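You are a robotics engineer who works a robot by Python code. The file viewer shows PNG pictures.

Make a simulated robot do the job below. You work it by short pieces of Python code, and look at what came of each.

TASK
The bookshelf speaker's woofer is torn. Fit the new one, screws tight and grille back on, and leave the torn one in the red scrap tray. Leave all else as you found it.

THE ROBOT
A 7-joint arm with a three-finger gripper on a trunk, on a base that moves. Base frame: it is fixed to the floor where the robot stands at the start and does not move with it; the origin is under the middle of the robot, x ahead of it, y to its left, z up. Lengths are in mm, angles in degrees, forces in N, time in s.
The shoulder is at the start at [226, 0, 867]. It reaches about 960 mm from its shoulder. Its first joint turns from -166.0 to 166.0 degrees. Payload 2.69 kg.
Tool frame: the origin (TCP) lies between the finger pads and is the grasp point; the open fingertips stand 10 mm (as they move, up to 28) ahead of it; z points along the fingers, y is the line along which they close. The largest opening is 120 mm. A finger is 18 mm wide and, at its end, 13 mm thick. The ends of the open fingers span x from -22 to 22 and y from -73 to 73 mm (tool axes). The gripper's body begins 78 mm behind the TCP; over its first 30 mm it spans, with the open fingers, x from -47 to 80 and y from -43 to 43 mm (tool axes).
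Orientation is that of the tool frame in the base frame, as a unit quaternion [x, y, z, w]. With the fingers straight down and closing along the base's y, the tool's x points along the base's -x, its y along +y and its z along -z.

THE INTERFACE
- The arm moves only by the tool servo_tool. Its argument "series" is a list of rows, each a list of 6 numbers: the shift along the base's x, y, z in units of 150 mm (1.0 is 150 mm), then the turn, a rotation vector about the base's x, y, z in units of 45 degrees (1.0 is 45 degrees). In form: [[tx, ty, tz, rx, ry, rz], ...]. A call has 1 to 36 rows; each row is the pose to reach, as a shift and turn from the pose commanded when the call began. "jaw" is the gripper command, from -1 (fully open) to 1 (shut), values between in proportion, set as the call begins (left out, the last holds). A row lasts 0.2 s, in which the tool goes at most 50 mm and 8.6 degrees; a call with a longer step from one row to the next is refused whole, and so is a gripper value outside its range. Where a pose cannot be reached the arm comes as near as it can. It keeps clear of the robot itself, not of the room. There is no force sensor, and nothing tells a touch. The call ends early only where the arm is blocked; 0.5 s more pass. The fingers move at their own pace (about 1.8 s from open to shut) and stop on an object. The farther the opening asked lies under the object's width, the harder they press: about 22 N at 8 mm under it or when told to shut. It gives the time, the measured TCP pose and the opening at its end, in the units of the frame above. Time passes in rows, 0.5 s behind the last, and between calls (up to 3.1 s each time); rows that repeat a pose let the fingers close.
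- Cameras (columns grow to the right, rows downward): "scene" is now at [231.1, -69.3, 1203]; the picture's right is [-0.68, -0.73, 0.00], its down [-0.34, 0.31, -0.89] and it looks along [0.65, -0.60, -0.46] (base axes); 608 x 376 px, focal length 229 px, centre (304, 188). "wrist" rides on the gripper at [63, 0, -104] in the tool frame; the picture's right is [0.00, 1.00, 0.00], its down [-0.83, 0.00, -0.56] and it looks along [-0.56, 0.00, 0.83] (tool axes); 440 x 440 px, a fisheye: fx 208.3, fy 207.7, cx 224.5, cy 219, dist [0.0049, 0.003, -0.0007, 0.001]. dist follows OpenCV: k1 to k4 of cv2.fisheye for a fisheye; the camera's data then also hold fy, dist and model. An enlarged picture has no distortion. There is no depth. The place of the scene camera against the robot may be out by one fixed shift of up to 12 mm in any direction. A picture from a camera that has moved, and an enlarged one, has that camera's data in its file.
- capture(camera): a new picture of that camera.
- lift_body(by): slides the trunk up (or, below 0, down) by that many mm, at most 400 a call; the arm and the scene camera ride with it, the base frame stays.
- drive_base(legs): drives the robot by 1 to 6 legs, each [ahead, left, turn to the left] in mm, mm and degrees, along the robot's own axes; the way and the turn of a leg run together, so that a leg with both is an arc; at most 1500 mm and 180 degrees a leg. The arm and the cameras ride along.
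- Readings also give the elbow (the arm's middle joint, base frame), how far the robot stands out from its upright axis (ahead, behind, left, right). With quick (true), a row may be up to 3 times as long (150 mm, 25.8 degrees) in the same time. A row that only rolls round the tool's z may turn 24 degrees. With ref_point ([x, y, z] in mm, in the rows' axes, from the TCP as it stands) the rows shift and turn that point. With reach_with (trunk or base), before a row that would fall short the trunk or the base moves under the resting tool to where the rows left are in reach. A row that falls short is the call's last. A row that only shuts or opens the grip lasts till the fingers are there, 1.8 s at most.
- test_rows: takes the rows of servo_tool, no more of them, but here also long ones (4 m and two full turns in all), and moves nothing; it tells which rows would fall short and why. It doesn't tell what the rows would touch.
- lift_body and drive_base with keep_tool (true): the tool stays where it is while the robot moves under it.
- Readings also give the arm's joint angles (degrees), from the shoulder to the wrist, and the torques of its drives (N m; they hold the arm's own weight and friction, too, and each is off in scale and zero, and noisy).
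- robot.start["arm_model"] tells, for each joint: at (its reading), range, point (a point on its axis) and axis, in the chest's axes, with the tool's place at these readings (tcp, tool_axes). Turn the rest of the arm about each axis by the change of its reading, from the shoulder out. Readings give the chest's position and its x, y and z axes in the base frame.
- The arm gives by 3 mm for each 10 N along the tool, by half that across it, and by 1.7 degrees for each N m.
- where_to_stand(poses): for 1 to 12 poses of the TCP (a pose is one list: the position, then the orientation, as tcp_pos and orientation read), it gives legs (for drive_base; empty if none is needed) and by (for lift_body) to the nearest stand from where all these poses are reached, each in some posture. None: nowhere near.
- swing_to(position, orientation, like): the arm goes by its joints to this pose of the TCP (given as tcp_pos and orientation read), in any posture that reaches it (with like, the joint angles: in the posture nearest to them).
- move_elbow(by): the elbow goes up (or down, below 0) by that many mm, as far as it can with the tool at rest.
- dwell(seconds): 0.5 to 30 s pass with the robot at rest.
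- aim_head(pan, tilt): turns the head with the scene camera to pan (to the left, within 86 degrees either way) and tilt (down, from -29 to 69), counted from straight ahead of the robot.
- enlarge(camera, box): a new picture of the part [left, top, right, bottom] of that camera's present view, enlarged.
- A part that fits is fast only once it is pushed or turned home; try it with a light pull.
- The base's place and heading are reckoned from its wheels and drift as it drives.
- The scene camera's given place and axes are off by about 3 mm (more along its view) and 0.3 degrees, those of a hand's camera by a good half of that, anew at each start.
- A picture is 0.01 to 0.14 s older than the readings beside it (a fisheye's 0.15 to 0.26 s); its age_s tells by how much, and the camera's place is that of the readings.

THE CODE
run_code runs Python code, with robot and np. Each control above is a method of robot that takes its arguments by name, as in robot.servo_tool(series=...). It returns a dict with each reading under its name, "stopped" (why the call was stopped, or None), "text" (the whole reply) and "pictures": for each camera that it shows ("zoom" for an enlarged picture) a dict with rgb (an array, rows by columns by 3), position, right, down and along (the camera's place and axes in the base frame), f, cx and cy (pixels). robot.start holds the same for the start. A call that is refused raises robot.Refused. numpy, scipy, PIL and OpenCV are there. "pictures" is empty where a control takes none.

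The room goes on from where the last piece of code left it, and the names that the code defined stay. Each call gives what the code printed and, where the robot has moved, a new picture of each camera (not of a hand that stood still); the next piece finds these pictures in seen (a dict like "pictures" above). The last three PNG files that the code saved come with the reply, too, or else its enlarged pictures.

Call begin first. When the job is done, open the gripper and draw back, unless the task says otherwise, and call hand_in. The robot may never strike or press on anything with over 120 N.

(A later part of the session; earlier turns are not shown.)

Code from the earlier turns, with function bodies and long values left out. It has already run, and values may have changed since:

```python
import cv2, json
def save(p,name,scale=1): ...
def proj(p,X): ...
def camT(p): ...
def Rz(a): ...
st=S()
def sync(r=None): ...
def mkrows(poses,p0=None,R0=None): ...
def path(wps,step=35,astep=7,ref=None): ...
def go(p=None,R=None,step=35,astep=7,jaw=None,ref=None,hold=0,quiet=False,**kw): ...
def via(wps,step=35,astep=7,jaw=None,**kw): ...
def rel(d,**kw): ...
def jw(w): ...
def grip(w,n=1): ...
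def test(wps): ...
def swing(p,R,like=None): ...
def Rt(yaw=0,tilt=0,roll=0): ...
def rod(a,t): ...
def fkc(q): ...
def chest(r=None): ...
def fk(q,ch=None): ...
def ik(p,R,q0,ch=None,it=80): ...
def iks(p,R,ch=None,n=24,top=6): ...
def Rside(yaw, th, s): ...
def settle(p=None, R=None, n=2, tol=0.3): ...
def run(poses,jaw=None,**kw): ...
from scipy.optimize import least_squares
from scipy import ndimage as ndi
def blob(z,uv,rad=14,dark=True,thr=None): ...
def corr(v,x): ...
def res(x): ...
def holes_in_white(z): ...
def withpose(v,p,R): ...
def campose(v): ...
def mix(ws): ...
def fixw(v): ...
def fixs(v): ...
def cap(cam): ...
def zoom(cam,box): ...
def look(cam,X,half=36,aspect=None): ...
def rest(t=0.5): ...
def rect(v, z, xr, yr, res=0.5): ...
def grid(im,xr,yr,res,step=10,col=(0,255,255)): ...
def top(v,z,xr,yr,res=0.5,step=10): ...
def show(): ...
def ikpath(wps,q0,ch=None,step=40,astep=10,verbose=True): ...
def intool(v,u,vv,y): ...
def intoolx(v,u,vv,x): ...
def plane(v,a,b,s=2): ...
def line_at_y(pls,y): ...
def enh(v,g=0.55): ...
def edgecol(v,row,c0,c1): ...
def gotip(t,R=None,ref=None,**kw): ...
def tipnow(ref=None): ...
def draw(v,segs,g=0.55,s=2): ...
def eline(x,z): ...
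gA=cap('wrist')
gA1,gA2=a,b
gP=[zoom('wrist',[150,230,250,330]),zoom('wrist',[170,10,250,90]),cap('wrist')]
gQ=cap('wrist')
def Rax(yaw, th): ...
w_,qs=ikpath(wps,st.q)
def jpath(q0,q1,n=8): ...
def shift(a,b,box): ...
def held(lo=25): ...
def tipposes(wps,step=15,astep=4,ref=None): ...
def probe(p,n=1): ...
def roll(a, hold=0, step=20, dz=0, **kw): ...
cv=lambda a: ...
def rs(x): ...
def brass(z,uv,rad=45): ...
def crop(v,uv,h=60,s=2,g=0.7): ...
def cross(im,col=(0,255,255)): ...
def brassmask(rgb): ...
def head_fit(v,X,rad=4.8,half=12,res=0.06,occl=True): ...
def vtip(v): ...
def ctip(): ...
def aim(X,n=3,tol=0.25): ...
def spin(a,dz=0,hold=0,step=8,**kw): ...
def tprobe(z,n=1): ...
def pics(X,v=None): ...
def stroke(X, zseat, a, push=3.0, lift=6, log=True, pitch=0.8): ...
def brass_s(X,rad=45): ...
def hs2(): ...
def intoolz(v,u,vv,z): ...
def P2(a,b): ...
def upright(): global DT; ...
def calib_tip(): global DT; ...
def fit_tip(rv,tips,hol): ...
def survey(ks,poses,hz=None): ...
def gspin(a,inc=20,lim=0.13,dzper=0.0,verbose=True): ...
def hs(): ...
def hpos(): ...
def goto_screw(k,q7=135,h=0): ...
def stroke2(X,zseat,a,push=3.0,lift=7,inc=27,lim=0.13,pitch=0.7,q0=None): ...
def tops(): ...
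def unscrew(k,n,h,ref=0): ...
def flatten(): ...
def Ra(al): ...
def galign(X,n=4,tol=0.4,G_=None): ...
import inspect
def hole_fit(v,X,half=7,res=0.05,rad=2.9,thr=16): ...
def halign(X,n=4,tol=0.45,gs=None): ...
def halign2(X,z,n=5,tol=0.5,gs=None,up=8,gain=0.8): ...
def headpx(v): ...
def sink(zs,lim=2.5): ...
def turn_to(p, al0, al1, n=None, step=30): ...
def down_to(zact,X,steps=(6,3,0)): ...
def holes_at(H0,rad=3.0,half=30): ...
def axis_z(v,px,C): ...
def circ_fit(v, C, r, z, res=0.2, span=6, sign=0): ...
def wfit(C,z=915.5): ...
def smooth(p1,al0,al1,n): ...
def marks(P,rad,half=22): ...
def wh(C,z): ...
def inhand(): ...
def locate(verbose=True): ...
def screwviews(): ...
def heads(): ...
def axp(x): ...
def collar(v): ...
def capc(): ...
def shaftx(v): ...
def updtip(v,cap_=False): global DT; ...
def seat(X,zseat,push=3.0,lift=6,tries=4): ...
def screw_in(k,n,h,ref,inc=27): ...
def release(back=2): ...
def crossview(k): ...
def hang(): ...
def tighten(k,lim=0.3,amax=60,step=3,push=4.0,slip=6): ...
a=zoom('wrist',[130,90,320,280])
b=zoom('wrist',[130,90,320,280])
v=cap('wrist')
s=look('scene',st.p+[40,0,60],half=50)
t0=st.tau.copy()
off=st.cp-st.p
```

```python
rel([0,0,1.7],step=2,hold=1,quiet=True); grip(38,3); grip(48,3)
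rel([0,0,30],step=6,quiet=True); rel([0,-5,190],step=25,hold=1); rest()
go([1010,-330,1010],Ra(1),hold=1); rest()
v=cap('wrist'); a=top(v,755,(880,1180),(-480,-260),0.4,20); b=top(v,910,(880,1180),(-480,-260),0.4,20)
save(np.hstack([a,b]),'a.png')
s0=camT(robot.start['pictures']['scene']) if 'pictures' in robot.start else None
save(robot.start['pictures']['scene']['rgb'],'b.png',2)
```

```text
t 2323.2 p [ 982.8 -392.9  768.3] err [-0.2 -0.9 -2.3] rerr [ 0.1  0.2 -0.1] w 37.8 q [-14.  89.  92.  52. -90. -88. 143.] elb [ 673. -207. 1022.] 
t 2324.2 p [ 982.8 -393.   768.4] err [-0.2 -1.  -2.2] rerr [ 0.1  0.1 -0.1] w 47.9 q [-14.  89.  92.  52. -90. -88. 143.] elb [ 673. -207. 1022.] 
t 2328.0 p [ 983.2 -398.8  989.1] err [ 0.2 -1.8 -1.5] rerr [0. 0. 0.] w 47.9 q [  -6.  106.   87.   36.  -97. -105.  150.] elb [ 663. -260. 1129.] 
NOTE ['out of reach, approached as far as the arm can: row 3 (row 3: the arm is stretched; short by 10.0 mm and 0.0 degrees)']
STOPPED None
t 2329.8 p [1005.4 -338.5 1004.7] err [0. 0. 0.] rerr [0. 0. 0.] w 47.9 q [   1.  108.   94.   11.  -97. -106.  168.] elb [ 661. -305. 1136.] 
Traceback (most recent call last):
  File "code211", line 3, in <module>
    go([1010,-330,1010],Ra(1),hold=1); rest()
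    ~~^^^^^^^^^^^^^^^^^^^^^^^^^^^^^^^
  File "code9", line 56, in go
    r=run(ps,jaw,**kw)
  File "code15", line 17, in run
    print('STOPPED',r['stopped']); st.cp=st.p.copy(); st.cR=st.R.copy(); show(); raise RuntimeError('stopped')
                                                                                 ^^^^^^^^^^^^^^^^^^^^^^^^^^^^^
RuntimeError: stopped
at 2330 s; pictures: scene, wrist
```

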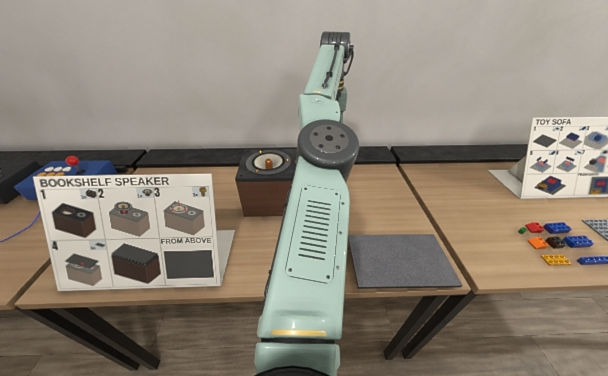

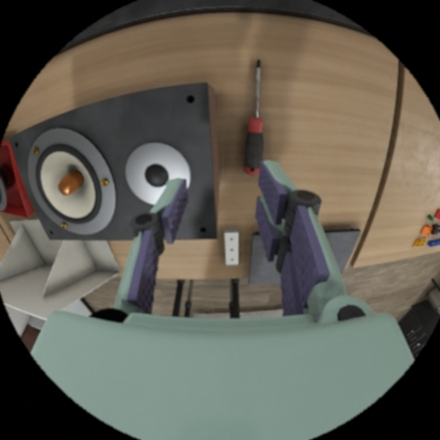

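```python
rest(); v=cap('wrist'); a=top(v,755,(880,1180),(-480,-260),0.4,20); b=top(v,910,(880,1180),(-480,-260),0.4,20)
save(np.hstack([a,b]),'a.png')
go([800,-420,1000],Ra(1),step=25)
s0=robot.start['pictures']['scene']; save(s0['rgb'][60:300,150:608],'b.png',3)
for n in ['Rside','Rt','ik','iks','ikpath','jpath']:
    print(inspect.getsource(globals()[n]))
for n in ['gA','gA1','gA2','GR0','GR1','GP','gP','gQ']:
    g_=globals().get(n); print(n,type(g_), {k:np.round(g_[k],1) for k in ('tp',) if k in g_} if isinstance(g_,dict) else g_)
```

```text
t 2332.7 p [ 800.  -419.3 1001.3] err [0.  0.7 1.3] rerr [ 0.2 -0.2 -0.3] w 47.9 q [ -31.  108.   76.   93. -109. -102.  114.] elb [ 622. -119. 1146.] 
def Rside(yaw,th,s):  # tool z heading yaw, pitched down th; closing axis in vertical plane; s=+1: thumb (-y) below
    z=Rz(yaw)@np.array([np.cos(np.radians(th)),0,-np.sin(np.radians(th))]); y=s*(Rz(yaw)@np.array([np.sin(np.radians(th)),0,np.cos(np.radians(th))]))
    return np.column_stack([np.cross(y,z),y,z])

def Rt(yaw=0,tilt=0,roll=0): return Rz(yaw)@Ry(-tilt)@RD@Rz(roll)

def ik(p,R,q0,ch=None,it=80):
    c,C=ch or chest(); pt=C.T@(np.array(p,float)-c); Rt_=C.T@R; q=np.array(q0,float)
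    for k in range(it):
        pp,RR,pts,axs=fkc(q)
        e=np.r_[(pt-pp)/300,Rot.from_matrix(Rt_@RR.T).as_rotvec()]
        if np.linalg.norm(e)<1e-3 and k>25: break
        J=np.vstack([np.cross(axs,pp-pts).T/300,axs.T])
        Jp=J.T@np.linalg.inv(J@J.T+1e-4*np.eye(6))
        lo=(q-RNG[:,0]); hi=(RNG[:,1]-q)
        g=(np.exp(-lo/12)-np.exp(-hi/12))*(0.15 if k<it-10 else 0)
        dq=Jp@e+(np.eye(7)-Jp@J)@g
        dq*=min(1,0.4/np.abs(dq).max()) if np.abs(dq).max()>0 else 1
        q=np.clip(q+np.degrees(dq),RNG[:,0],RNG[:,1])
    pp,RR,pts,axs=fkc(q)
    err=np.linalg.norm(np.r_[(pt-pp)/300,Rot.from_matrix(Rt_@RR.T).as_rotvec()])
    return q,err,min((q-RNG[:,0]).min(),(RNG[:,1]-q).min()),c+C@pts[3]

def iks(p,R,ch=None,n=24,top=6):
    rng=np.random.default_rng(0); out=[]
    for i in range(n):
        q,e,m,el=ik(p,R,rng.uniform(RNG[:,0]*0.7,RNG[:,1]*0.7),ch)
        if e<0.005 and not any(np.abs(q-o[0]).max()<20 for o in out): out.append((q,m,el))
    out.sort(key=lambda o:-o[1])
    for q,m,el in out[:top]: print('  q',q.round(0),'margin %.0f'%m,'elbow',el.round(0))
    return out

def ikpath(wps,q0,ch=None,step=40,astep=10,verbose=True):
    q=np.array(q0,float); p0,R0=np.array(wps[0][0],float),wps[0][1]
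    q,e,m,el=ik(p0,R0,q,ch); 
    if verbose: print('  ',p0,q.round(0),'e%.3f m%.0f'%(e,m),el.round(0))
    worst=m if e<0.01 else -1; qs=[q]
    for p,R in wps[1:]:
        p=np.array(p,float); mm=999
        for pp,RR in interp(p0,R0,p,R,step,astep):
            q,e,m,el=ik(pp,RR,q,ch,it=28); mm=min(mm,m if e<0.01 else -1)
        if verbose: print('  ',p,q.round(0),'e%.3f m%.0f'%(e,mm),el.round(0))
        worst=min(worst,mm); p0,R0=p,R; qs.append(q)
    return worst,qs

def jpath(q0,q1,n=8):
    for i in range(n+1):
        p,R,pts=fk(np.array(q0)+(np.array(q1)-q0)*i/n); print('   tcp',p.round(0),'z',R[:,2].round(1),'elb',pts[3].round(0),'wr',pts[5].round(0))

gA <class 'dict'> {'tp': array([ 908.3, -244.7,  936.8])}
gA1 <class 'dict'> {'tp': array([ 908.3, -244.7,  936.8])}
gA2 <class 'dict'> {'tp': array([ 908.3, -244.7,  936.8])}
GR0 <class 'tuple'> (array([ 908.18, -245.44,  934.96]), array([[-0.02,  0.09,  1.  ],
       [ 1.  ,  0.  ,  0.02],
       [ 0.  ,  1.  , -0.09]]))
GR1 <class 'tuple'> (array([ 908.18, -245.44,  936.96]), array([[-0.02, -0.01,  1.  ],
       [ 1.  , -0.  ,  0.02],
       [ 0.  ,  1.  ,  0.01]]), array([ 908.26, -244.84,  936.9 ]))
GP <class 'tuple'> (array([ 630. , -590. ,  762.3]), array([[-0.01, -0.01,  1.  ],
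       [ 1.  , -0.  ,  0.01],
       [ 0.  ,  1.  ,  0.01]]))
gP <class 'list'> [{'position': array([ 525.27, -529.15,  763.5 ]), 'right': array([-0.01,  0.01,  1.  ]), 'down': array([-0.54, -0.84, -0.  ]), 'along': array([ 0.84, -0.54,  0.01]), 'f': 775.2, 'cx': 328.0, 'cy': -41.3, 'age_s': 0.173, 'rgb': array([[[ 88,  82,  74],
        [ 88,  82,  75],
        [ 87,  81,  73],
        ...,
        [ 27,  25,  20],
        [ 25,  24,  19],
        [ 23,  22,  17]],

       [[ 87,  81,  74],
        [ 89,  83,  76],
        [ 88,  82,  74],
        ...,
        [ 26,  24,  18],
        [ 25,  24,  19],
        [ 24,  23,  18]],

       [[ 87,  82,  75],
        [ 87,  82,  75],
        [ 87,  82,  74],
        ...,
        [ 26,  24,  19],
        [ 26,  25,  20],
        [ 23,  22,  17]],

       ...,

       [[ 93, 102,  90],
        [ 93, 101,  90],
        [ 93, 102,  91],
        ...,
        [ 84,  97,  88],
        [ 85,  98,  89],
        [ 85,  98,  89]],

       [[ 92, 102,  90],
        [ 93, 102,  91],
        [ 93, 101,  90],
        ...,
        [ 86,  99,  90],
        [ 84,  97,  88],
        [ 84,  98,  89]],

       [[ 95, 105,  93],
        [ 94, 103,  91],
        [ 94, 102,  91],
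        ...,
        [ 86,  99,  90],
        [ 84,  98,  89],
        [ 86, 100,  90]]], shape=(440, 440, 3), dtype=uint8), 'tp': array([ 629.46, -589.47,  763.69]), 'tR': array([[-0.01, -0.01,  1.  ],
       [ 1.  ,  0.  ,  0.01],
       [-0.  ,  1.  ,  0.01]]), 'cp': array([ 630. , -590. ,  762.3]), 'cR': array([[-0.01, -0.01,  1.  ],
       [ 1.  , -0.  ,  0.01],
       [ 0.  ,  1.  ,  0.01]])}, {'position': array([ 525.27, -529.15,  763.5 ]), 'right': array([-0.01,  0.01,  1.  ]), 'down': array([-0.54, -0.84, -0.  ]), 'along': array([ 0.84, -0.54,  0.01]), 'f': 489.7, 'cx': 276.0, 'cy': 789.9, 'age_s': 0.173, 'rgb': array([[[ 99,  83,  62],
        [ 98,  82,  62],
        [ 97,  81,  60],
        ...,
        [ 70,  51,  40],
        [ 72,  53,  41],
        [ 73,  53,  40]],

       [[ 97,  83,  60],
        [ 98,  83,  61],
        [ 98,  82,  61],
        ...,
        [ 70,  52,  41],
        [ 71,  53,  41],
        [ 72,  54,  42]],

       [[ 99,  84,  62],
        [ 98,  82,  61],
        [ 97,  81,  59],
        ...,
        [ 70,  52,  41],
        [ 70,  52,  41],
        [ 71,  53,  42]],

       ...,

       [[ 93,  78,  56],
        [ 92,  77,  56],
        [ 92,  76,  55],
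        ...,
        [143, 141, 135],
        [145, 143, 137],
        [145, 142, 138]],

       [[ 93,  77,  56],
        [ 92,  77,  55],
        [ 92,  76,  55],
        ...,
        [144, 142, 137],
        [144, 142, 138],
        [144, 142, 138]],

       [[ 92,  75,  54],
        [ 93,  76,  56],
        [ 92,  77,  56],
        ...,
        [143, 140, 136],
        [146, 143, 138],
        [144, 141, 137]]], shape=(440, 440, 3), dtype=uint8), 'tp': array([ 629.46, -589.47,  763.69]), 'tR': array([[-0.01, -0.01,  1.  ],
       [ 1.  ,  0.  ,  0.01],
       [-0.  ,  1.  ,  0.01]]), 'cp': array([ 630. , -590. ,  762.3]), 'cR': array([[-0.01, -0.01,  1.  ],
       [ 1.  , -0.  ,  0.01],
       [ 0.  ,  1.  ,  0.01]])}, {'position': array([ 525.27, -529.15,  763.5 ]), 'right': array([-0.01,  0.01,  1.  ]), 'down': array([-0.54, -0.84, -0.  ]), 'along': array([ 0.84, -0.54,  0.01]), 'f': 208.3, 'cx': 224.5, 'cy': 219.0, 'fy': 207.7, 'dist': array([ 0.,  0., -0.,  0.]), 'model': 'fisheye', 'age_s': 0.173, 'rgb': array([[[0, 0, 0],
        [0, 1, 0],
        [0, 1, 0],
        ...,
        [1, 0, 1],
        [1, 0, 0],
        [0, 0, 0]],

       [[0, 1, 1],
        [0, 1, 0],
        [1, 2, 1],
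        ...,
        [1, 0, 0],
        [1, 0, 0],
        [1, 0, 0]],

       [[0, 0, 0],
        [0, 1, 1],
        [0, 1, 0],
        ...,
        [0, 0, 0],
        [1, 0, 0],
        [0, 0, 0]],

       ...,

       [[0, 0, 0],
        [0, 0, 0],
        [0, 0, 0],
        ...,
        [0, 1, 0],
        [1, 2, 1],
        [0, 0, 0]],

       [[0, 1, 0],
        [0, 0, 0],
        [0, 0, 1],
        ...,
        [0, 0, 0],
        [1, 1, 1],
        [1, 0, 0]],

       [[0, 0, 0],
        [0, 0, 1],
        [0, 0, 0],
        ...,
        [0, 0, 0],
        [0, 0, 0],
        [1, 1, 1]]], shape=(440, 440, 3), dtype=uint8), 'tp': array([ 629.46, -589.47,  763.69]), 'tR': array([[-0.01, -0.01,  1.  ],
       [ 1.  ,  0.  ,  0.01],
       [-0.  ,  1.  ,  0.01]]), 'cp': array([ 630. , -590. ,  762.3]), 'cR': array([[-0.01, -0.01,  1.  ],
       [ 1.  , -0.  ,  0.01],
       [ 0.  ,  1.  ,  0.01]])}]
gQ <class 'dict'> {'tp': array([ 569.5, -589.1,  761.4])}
at 2333 s; pictures: scene, wrist, a.png, b.png
```

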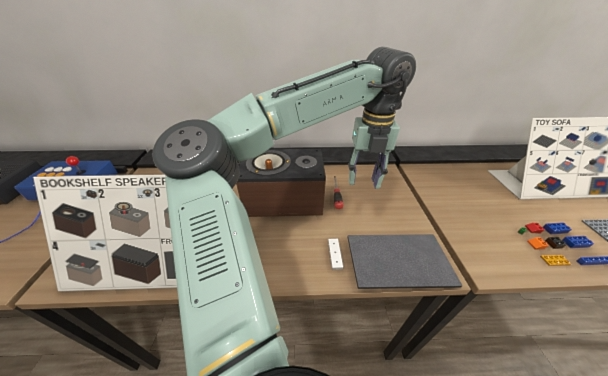

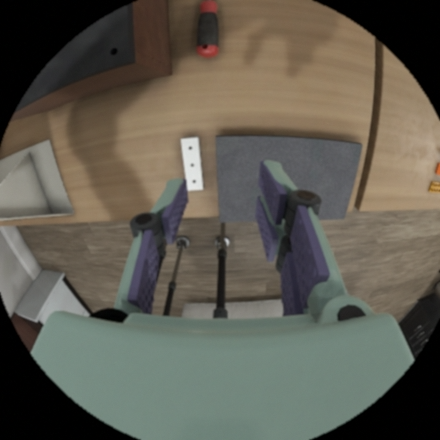

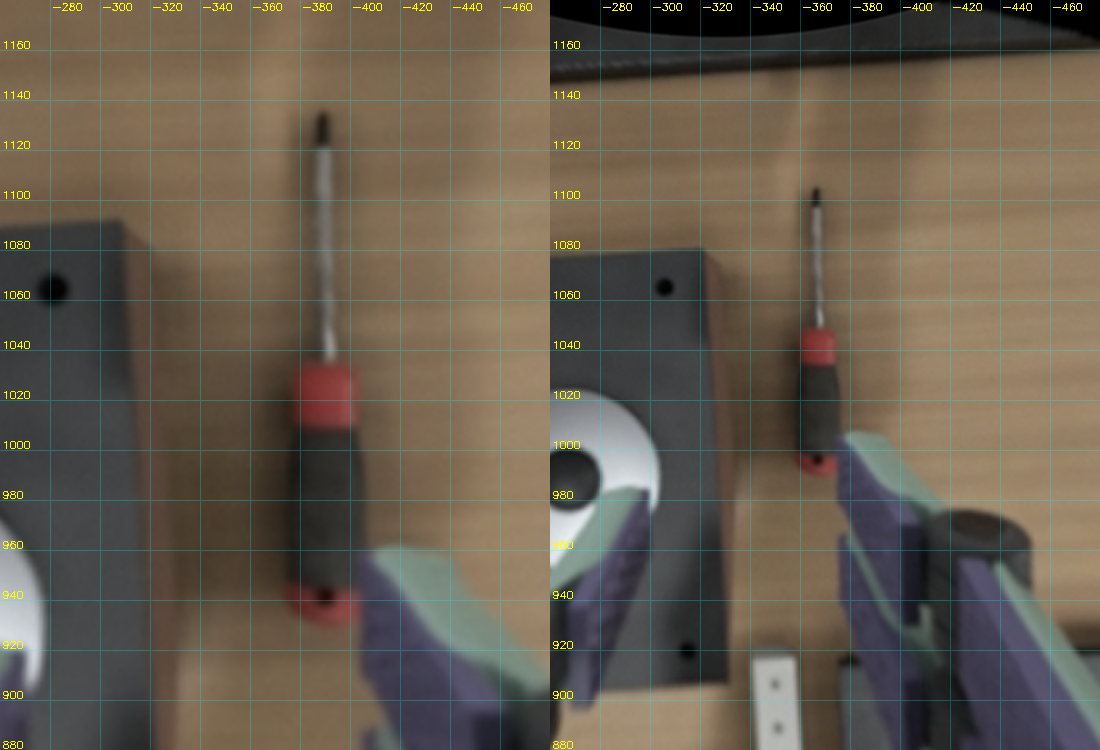

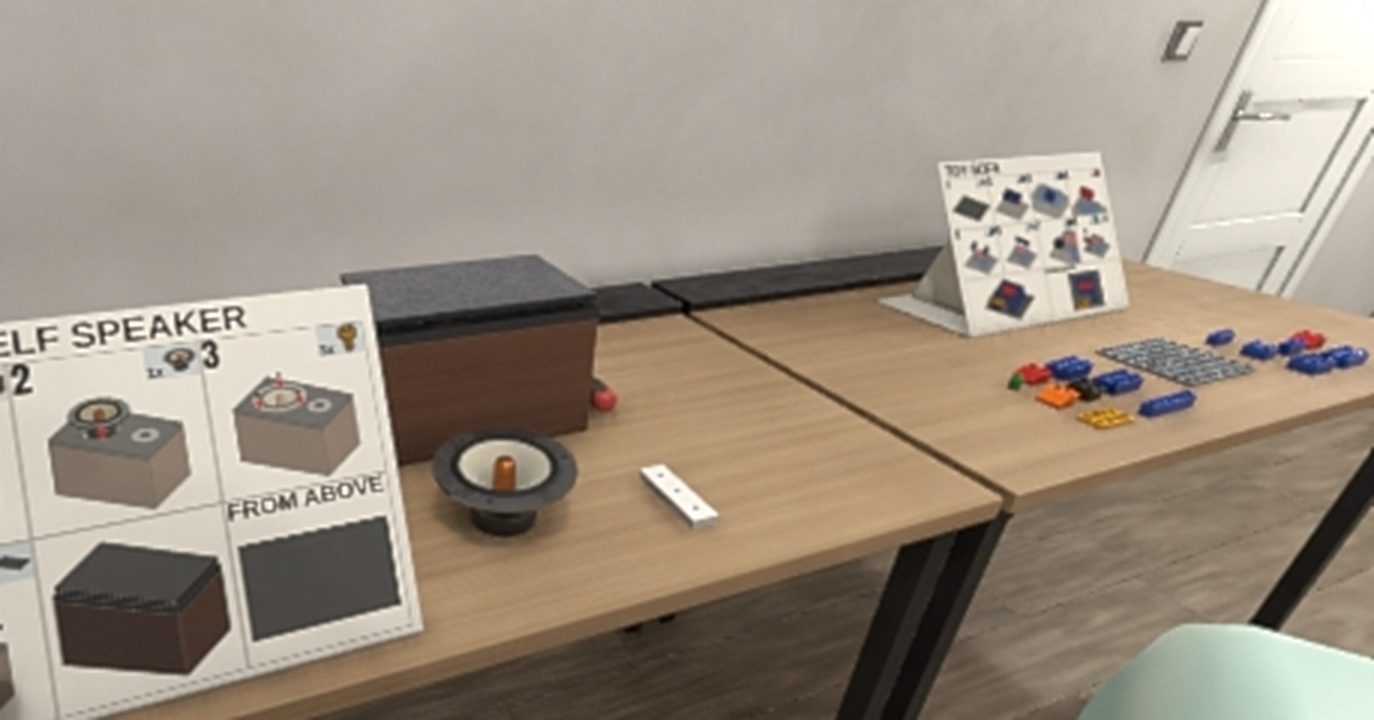

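```python
save(np.hstack([enh(gA),enh(gA1),enh(gA2)]),'a.png',1.3)
save(np.hstack([enh(gP[0]),enh(gP[1]),enh(gP[2]),enh(gQ)]),'b.png',1.0)
q=[-60,65,85,113,3,-52,21]; c,C=chest(); print(fk(q,(np.array([125,-285,1026.]),C))[:2])
```

```text
(array([ 907.88, -246.94,  926.3 ]), array([[-0.02,  0.1 ,  1.  ],
       [ 1.  ,  0.03,  0.01],
       [-0.02,  0.99, -0.1 ]]))
at 2333 s; pictures: a.png, b.png
```

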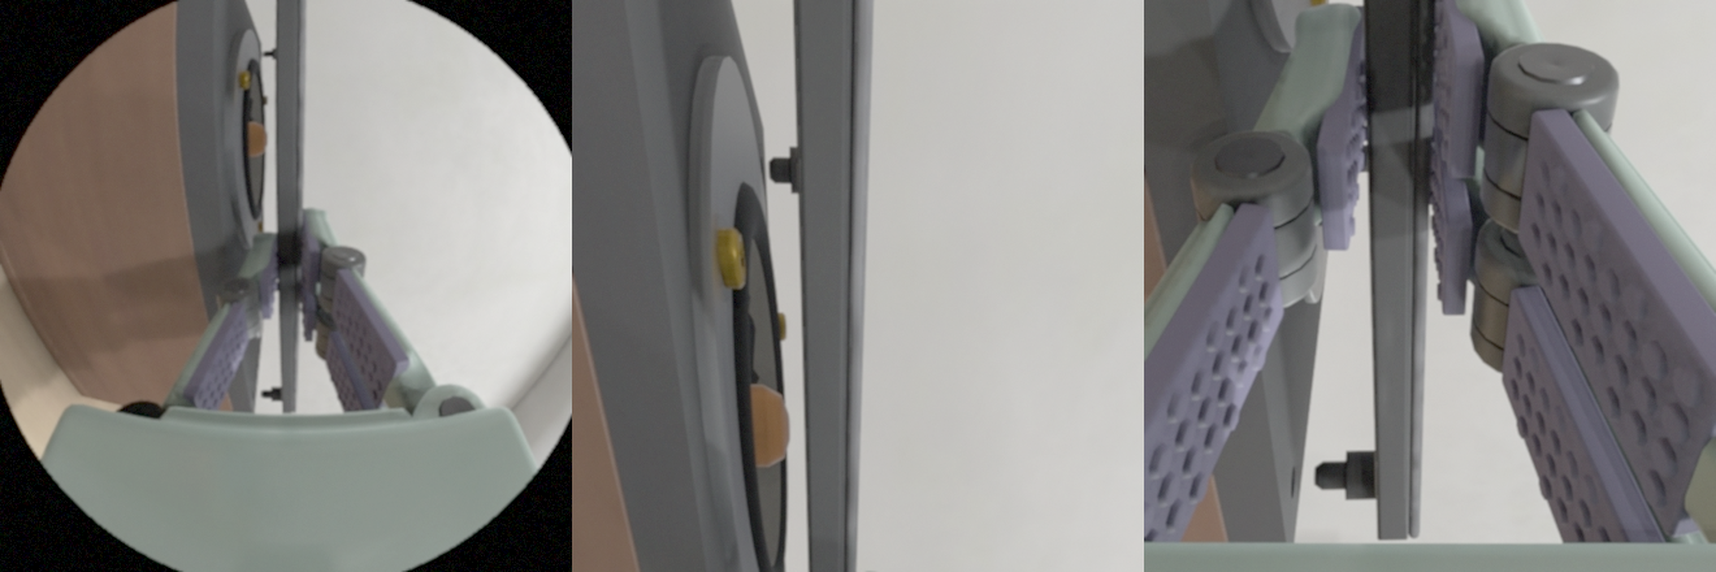

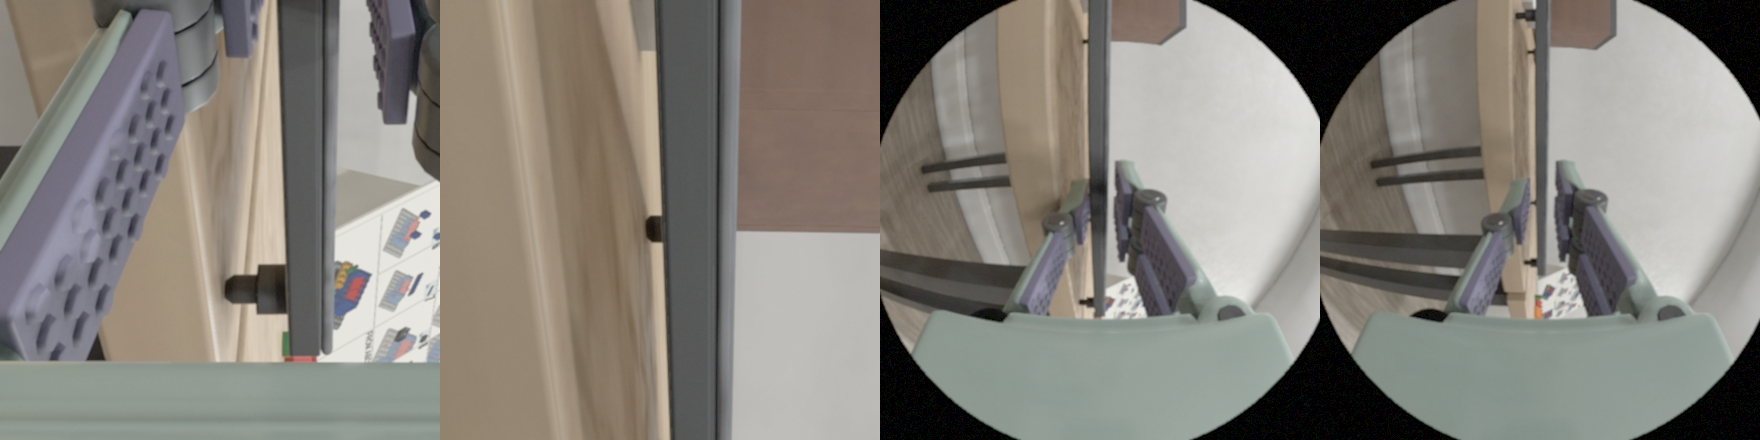

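```python
r=robot.drive_base(legs=[[-90,10,0]]); sync(r); show(); print(chest()[0],r['robot x, y, heading'])
turn_to([880,-190,1005],1,180); grip(110,4); rest()
v=cap('wrist'); save(top(v,910,(880,1110),(-360,-30),0.4,20),'a.png')
```

```text
t 2334.2 p [ 713.3 -411.5 1001.6] err [0. 0. 0.] rerr [0. 0. 0.] w 47.9 q [ -31.  108.   76.   93. -109. -102.  115.] elb [ 531. -113. 1146.] 
[ 128.71 -267.68 1028.2 ] [-102.6, -250.1, -21.8]
t 2340.3 p [ 880.3 -191.1 1003.2] err [ 0.3 -1.1 -1.8] rerr [-0.3  0.4 -0. ] w 47.9 q [ -29.  113.  100.   46. -114. -100.  -16.] elb [ 533. -128. 1166.] 
t 2342.1 p [ 880.1 -190.8 1003.5] err [ 0.1 -0.8 -1.5] rerr [-0.   0.2  0.1] w 109.9 q [ -29.  113.  100.   46. -113. -100.  -16.] elb [ 531. -125. 1169.]
at 2343 s; pictures: scene, wrist, a.png
```

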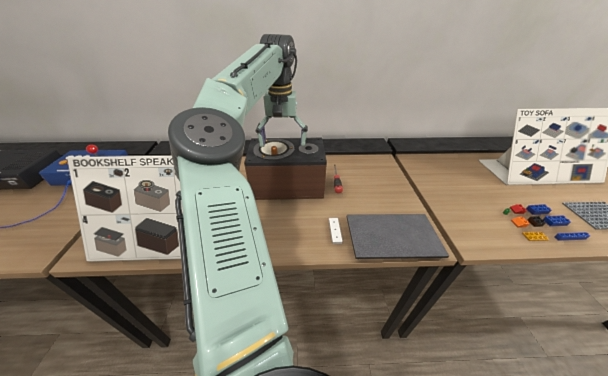

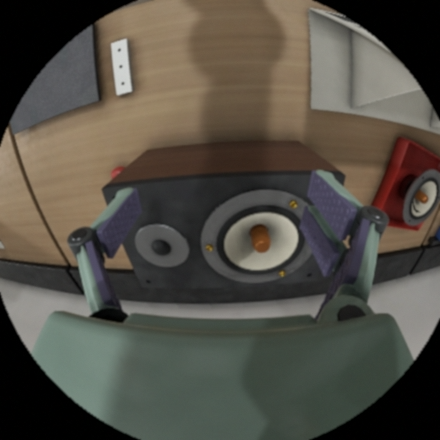

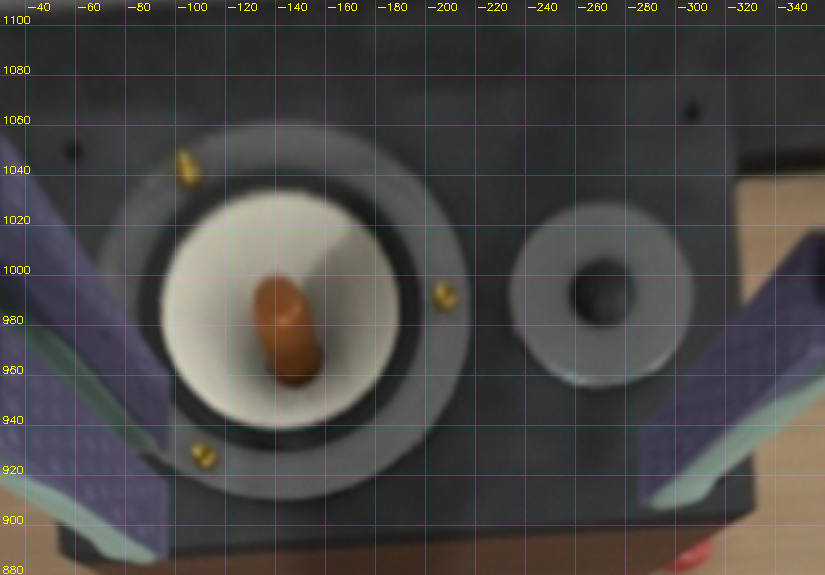

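```python
grip(12,9); rest()
SK=np.array([[903.5,-67,910],[920,-316,910],[1065.5,-307,910],[1049.5,-58.5,910]])
Sa,ia,va_=marks(SK,3.85); print(Sa.round(2))
turn_to([905,-190,1000],180,5); rest()
Sb,ib,vb_=marks(SK,3.85); print(Sb.round(2))
save(np.vstack([ia,ib]),'a.png')
```

```text
t 2345.8 p [ 880.1 -190.8 1003.5] err [ 0.1 -0.8 -1.5] rerr [-0.   0.2  0.1] w 11.7 q [ -29.  113.  100.   46. -113. -100.  -16.] elb [ 531. -125. 1169.] 
[[ 905.08  -67.34  910.  ]
 [ 920.98 -315.62  910.  ]
 [1067.74 -310.22  910.  ]
 [1045.56  -54.52  910.  ]]
t 2352.5 p [ 904.4 -190.6  999.8] err [-0.6 -0.6 -0.2] rerr [-0.2 -0.1  0.1] w 11.7 q [ -22.  107.   89.   33.  -99. -105.  164.] elb [ 556. -162. 1139.] 
[[ 903.58  -67.34  910.  ]
 [ 919.78 -316.28  910.  ]
 [1066.66 -307.1   910.  ]
 [1050.6   -57.4   910.  ]]
at 2353 s; pictures: scene, wrist, a.png
```

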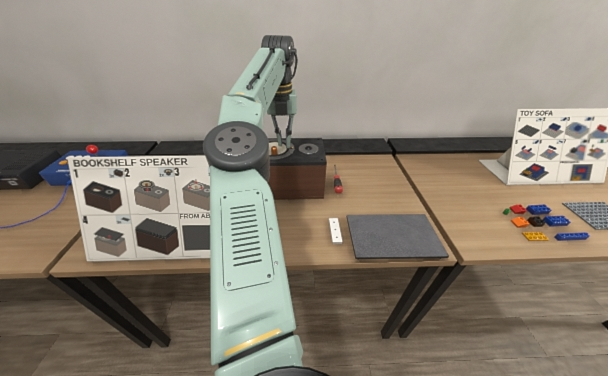

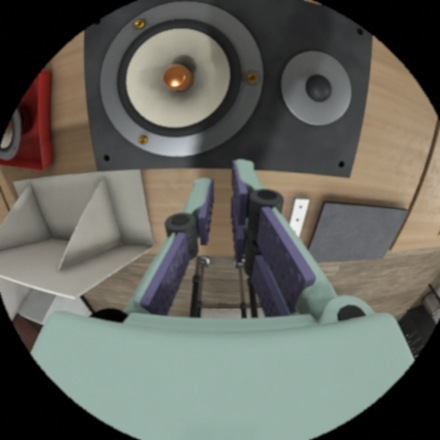

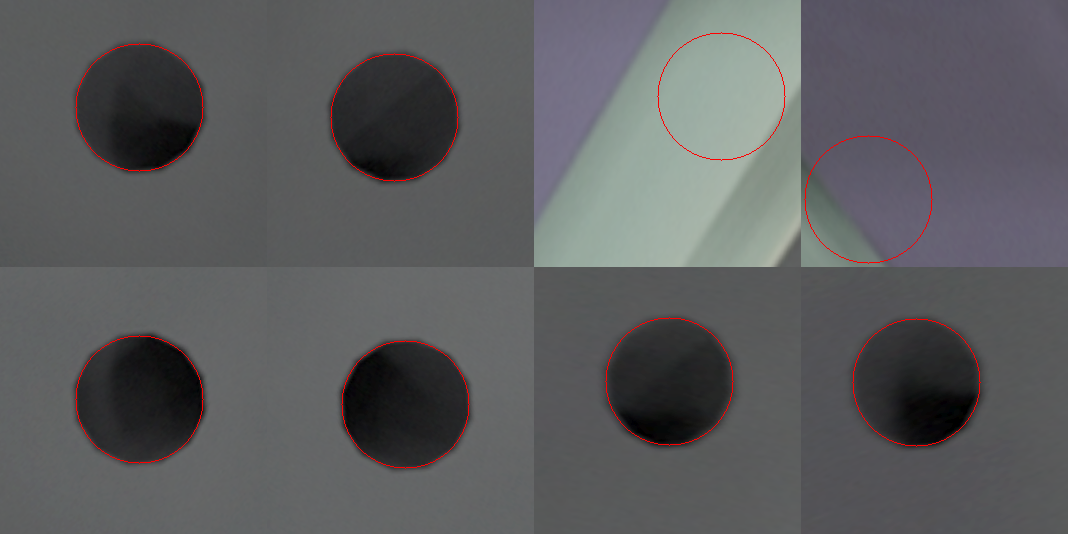

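```python
SK=np.array([[904.2,-67.3,910],[920.3,-316.0,910],[1067.0,-306.7,910],[1051.0,-57.6,910]]); SKC=SK.mean(0); CY=3.7
v=look('wrist',[985,-142,915],half=80); save(enh(v),'b.png',1.5)
go([800,-420,1000],Ra(3),step=30,quiet=True); go([700,-545,930],Ra(3),step=25,hold=1,jaw=jw(115)); grip(115,5); rest()
gv=look('wrist',[715,-545,767],half=150); gv0=cap('wrist')
save(top(gv,767,(600,840),(-710,-380),0.3,10),'a.png')
```

```text
t 2357.3 p [ 697.8 -546.3  930.6] err [-2.2 -1.3  0.6] rerr [0.  0.  0.1] w 114.3 q [ -14.  109.   89.   89. -109.  -91.  103.] elb [ 566. -210. 1148.] 
t 2358.3 p [ 697.8 -546.   930.8] err [-2.2 -1.   0.8] rerr [-0.1  0.1  0.1] w 114.3 q [ -14.  109.   89.   89. -109.  -91.  103.] elb [ 566. -210. 1148.]
at 2359 s; pictures: scene, wrist, b.png, a.png
```

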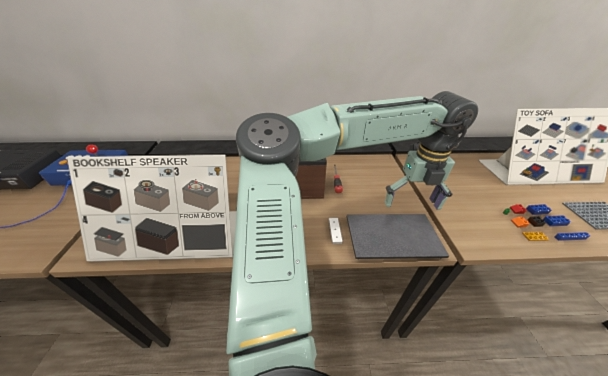

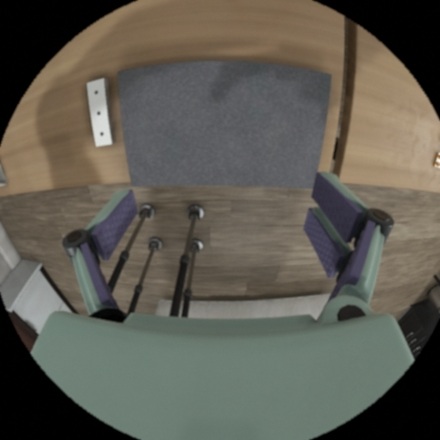

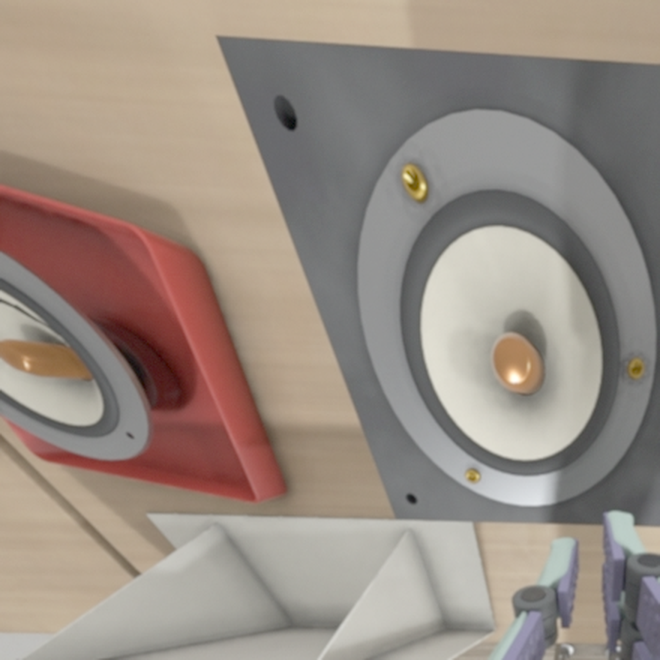

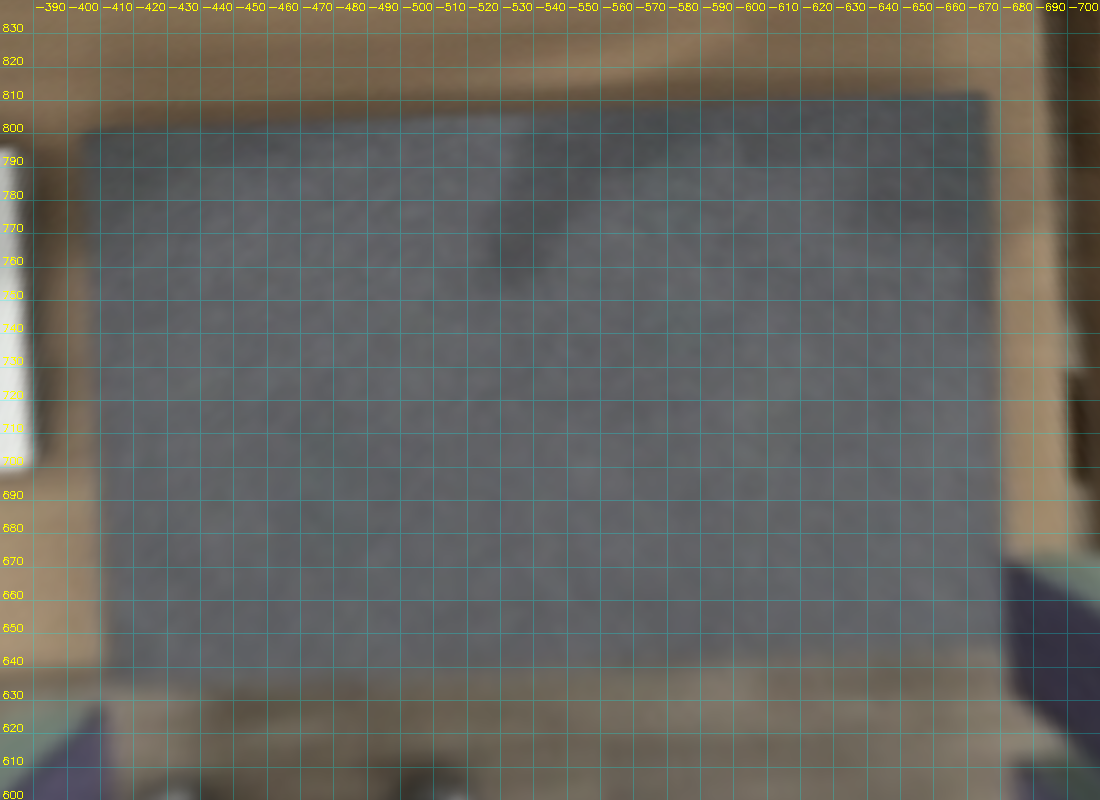

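```python
def edgepts(P0,P1,z,ts=(0.12,0.3,0.5,0.7,0.88),span=6):
    P0=np.array(P0,float);P1=np.array(P1,float); u=(P1-P0)/np.linalg.norm(P1-P0); n=np.array([-u[1],u[0]]); out=[]
    for t in ts:
        M=P0+(P1-P0)*t; v=look('wrist',np.r_[M,z],half=22); im=cv2.GaussianBlur(v['rgb'],(0,0),1.2).astype(np.float32); ch=(im[...,0]-im[...,2])/(im.sum(2)+10)
        ss=np.arange(-span,span,0.1); prof=0
        for w_ in np.arange(-4,4.1,1):
            px=proj(v,np.column_stack([M+w_*u+ss[:,None]*n,np.full(len(ss),z)])); prof=prof+ndi.map_coordinates(ch,[px[:,1],px[:,0]],order=1)
        d=np.abs(np.gradient(ndi.gaussian_filter1d(prof,3))); out.append(M+ss[d.argmax()]*n)
    return np.array(out)
Cn=[(634,-412),(645.5,-683),(812.5,-676),(801,-404)]
E=[edgepts(Cn[i],Cn[(i+1)%4],766.5) for i in range(4)]
def rres(x):
    u=np.array([np.cos(np.radians(x[2])),np.sin(np.radians(x[2]))]); n=np.array([-u[1],u[0]])
    return np.r_[(E[0]-x[:2])@u+x[3],(E[1]-x[:2])@n+x[4],(E[2]-x[:2])@u-x[3],(E[3]-x[:2])@n-x[4]]
f=least_squares(rres,[723,-544,2.4,83.5,136],loss='cauchy',f_scale=0.4); print(f.x.round(2),f.fun.round(1))
GC=f.x.copy()
gy=GC[2]; u=Rz(gy)@[1,0,0]; n=Rz(gy)@[0,1,0]
GT=np.r_[GC[:2],763.0]-u*(GC[3]+2)-n*8; print(GT)
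RG=Rside(gy,-0.5,1)
PT=np.r_[SKC[:2],945]-Rz(CY)@[GC[3]+2,8,0]; print(PT)
w,qs=ikpath([(GT-u*70+[0,0,120],RG),(GT-u*70,RG),(GT,RG),(GT+[0,0,200],RG),(PT+[0,0,20],Rside(CY,0,1)),(PT-[0,0,20],Rside(CY,0,1))],[-60,65,85,113,3,-52,21])
print(st.q); jpath(st.q,qs[0])
```

```text
[ 722.42 -544.53    2.53   84.32  136.59] [-0.  -0.  -0.   0.   0.   1.5  0.  -0.  -0.1  0.  -0.1  0.   0.   0.   0.   0.2  0.   0.  -0.1 -0.1]
[ 636.54 -556.34  763.  ]
[ 900.   -200.45  945.  ]
Traceback (most recent call last):
  File "code217", line 21, in <module>
    w,qs=ikpath([(GT-u*70+[0,0,120],RG),(GT-u*70,RG),(GT,RG),(GT+[0,0,200],RG),(PT+[0,0,20],Rside(CY,0,1)),(PT-[0,0,20],Rside(CY,0,1))],[-60,65,85,113,3,-52,21])
         ~~~~~~^^^^^^^^^^^^^^^^^^^^^^^^^^^^^^^^^^^^^^^^^^^^^^^^^^^^^^^^^^^^^^^^^^^^^^^^^^^^^^^^^^^^^^^^^^^^^^^^^^^^^^^^^^^^^^^^^^^^^^^^^^^^^^^^^^^^^^^^^^^^^^^^^^
  File "code23", line 5, in ikpath
    q,e,m,el=ik(p0,R0,q,ch);
             ~~^^^^^^^^^^^^
  File "code13", line 21, in ik
    pp,RR,pts,axs=fkc(q)
                  ~~~^^^
  File "code13", line 10, in fkc
    pts.append(R@PT[i]+t); axs.append(R@AX[i])
               ~^~~~~~
ValueError: matmul: Input operand 1 does not have enough dimensions (has 0, gufunc core with signature (n?,k),(k,m?)->(n?,m?) requires 1)
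at 2359 s; pictures: 4161_zoom.png, 4163_zoom.png, 4165_zoom.png
```

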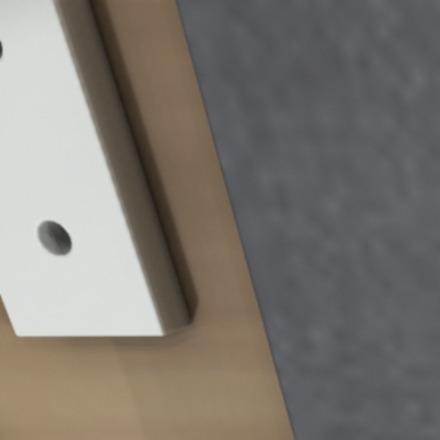

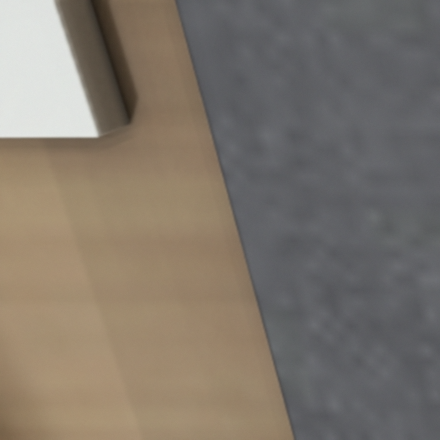

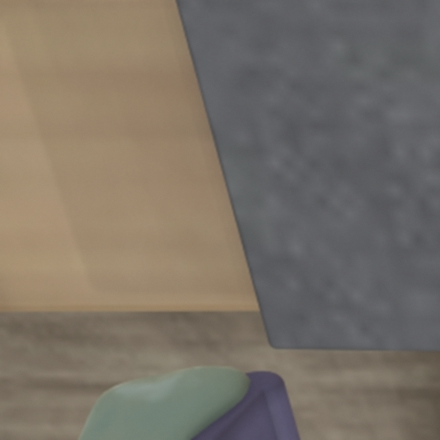

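```python
PLACE=PT.copy(); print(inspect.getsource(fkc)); am=robot.start['arm_model']; print(type(am), am.keys() if isinstance(am,dict) else am)
J=am['joints'] if 'joints' in am else None; print(J[0] if J else am)
```

```text
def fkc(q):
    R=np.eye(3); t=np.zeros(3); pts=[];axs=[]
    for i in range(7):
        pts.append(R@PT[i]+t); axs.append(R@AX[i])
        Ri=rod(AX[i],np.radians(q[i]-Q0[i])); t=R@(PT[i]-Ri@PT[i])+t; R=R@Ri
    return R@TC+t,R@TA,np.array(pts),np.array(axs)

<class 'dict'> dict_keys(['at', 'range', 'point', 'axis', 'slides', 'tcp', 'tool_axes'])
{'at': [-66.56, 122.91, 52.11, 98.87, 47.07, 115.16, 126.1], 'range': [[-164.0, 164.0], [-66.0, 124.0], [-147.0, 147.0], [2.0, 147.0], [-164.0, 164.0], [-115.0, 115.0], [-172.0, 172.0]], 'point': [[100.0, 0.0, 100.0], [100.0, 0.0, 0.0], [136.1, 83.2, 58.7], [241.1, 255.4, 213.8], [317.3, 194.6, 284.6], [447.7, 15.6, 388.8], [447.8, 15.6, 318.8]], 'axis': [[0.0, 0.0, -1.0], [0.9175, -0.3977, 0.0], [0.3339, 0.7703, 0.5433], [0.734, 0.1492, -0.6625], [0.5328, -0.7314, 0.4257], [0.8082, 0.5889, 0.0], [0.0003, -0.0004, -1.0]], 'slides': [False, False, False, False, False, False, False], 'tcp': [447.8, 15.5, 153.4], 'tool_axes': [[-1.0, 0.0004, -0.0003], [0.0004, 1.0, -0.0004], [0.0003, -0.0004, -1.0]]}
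at 2359 s; pictures: none, as the robot has not moved
```

```python
PT=np.array(am['point'],float); print(fk(st.q)[0].round(1),st.p.round(1))
w,qs=ikpath([(GT-u*70+[0,0,120],RG),(GT-u*70,RG),(GT,RG),(GT+[0,0,200],RG),(PLACE+[0,0,20],Rside(CY,0,1)),(PLACE-[0,0,20],Rside(CY,0,1))],[-60,65,85,113,3,-52,21])
print(st.q); jpath(st.q,qs[0])
```

```text
[ 698.7 -544.9  930. ] [ 697.8 -546.   930.8]
   [ 566.61 -559.43  883.  ] [-18.  13.  97. 132.  74. -91.  39.] e0.000 m15 [ 314. -271.  678.]
   [ 566.61 -559.43  763.  ] [-39.  20. 125. 120.  74. -93.  17.] e0.000 m18 [ 329. -216.  686.]
   [ 636.54 -556.34  763.  ] [-41.  18. 115. 116.  71. -82.  18.] e0.000 m27 [ 323. -223.  683.]
   [ 636.54 -556.34  963.  ] [-57. -29. 111. 132.  74. -50.  67.] e0.000 m15 [ 161. -441.  722.]
   [ 900.   -200.45  965.  ] [-136.  -41.  118.  116.   -9.  -53.  131.] e0.000 m9 [ 432. -411.  769.]
   [ 900.   -200.45  925.  ] [-133.  -36.  114.  114.  -13.  -48.  132.] e0.000 m30 [ 410. -402.  749.]
[ -13.8  109.1   89.4   88.9 -109.   -90.9  103.1]
   tcp [ 699. -545.  930.] z [ 0. -0. -1.] elb [ 566. -209. 1148.] wr [ 698. -545. 1165.]
   tcp [ 731. -530.  842.] z [ 0.2  0.1 -1. ] elb [ 582. -200. 1074.] wr [ 689. -546. 1073.]
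   tcp [ 745. -535.  773.] z [ 0.4  0.1 -0.9] elb [ 583. -196.  998.] wr [ 659. -550.  992.]
   tcp [ 741. -556.  729.] z [ 0.5 -0.  -0.8] elb [ 568. -197.  924.] wr [ 613. -556.  927.]
   tcp [ 720. -587.  714.] z [ 0.7 -0.1 -0.7] elb [ 539. -203.  854.] wr [ 557. -563.  882.]
   tcp [ 688. -613.  728.] z [ 0.8 -0.2 -0.5] elb [ 497. -213.  792.] wr [ 495. -569.  856.]
   tcp [ 650. -623.  768.] z [ 0.9 -0.2 -0.3] elb [ 443. -228.  741.] wr [ 434. -574.  849.]
   tcp [ 609. -606.  824.] z [ 1.  -0.1 -0.1] elb [ 381. -248.  702.] wr [ 379. -574.  858.]
   tcp [ 567. -559.  883.] z [1. 0. 0.] elb [ 314. -271.  678.] wr [ 331. -570.  881.]
at 2359 s; pictures: none, as the robot has not moved
```

```python
wps=[([700,-545,950],Rax(2.5,45)@Rz(-45)),([660,-552,930],RG),(GT-u*65+[0,0,120],RG),(GT-u*65,RG),(GT,RG),(GT+[0,0,200],RG),(PLACE+[0,0,20],Rside(CY,0,1)),(PLACE-[0,0,20],Rside(CY,0,1))]
r=test(wps)
if 'every row' in r['text']:
    go(*wps[0],step=20,astep=5,jaw=jw(17)); go(*wps[1],step=20,astep=5); go(*wps[2],step=15)
```

```text
would fall short: row 3, 4, 5, 6 (row 3: joint 2, 6 at its end (1 is at the shoulder); short by 63.0 mm and 0.0 degrees; another posture of the arm reaches the last pose; with reach_with the robot looks for a place from which the rows are in reach)
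at 2359 s; pictures: scene, wrist
```

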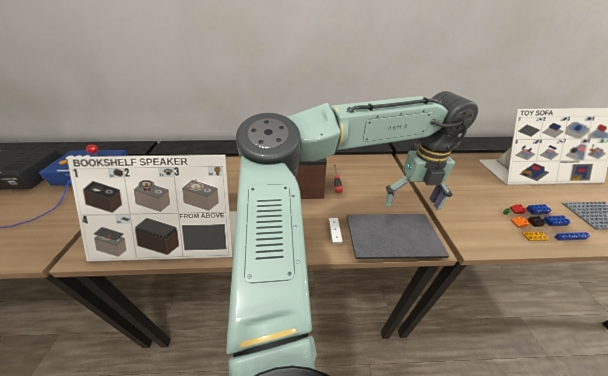

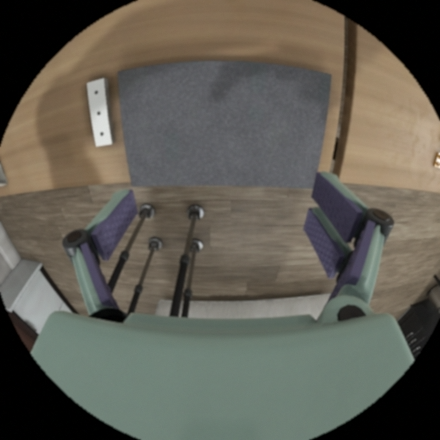

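```python
wps=[([740,-330,1000],Ra(3)),([770,-280,1000],Rax(2.5,45)@Rz(-45)),([800,-260,990],RG),([660,-552,930],RG),(GT-u*50+[0,0,100],RG),(GT-u*50,RG),(GT,RG),(GT+[0,0,150],RG),([760,-300,965],RG),(PLACE+[0,0,20],Rside(CY,0,1)),(PLACE-[0,0,20],Rside(CY,0,1))]
r=test(wps)
go(*wps[0],step=30,astep=5,jaw=jw(17)); go(*wps[1],step=20,astep=5); go(*wps[2],step=20,astep=5)
r=test(wps[3:])
```

```text
every row is in reach
t 2360.9 p [ 739.6 -331.9 1002.6] err [-0.4 -1.9  2.6] rerr [-0.4  0.1 -0. ] w 16.8 q [ -40.  112.   80.   90. -113.  -99.  125.] elb [ 499.  -69. 1170.] 
t 2363.9 p [ 769.  -279.6  999. ] err [-1.   0.4 -1. ] rerr [-0.2 -0.3  0.1] w 16.8 q [-61. 109.  77. 124. -70. -73.  62.] elb [ 414.   20. 1152.] 
t 2366.8 p [ 797.8 -261.1  989.7] err [-2.2 -1.1 -0.3] rerr [ 0.2 -0.1  0.1] w 16.8 q [-66.  71.  90. 136.   9. -69.  14.] elb [391.  39. 915.] 
every row is in reach
at 2367 s; pictures: scene, wrist
```

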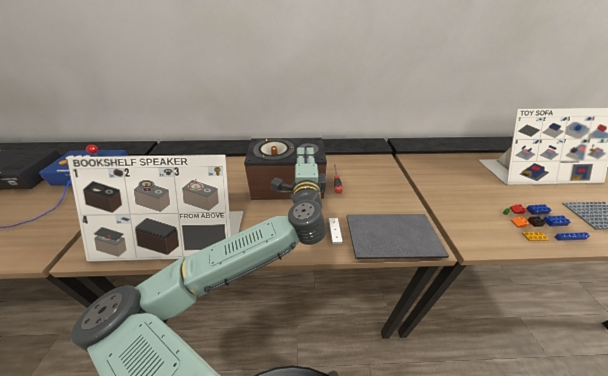

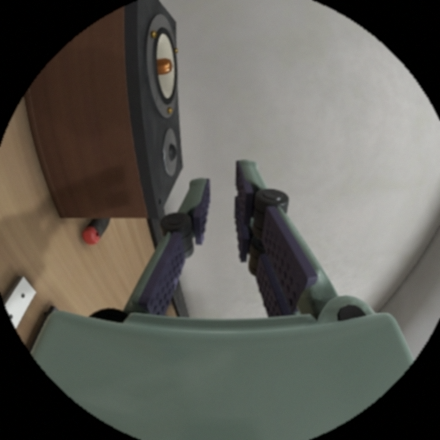

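```python
go(*wps[3],step=25); go(*wps[4],step=20); go(GT-u*50+[0,0,20],RG,step=12,quiet=True); go(GT-u*50,RG,step=6,hold=1); rest()
print(fk(st.q)[2].round(0))
v=zoom('wrist',[150,120,300,320]); save(np.hstack([enh(cap('wrist')),enh(gQ),enh(v)]),'a.png',1.3)
```

```text
t 2370.1 p [ 661.1 -551.1  929.7] err [ 1.1  0.9 -0.3] rerr [-0.2 -0.1  0.1] w 16.8 q [ -12.   46.   88.  130.   45. -106.   29.] elb [ 488. -240.  781.] 
t 2371.6 p [ 584.8 -558.8  861.7] err [-1.7 -0.3 -1.3] rerr [-0.  -0.2  0.1] w 16.8 q [-19.  26. 101. 130.  66. -99.  31.] elb [ 382. -245.  704.] 
t 2374.5 p [ 586.4 -557.7  762.3] err [-0.2  0.8 -0.7] rerr [-0.  -0.2  0.1] w 16.8 q [-29.  28. 118. 119.  67. -99.  14.] elb [ 381. -212.  708.] 
[[ 227. -266. 1128.]
 [ 227. -266. 1028.]
 [ 272. -240.  933.]
 [ 379. -214.  704.]
 [ 379. -334.  701.]
 [ 350. -570.  759.]
 [ 420. -567.  760.]]
at 2375 s; pictures: scene, wrist, a.png
```

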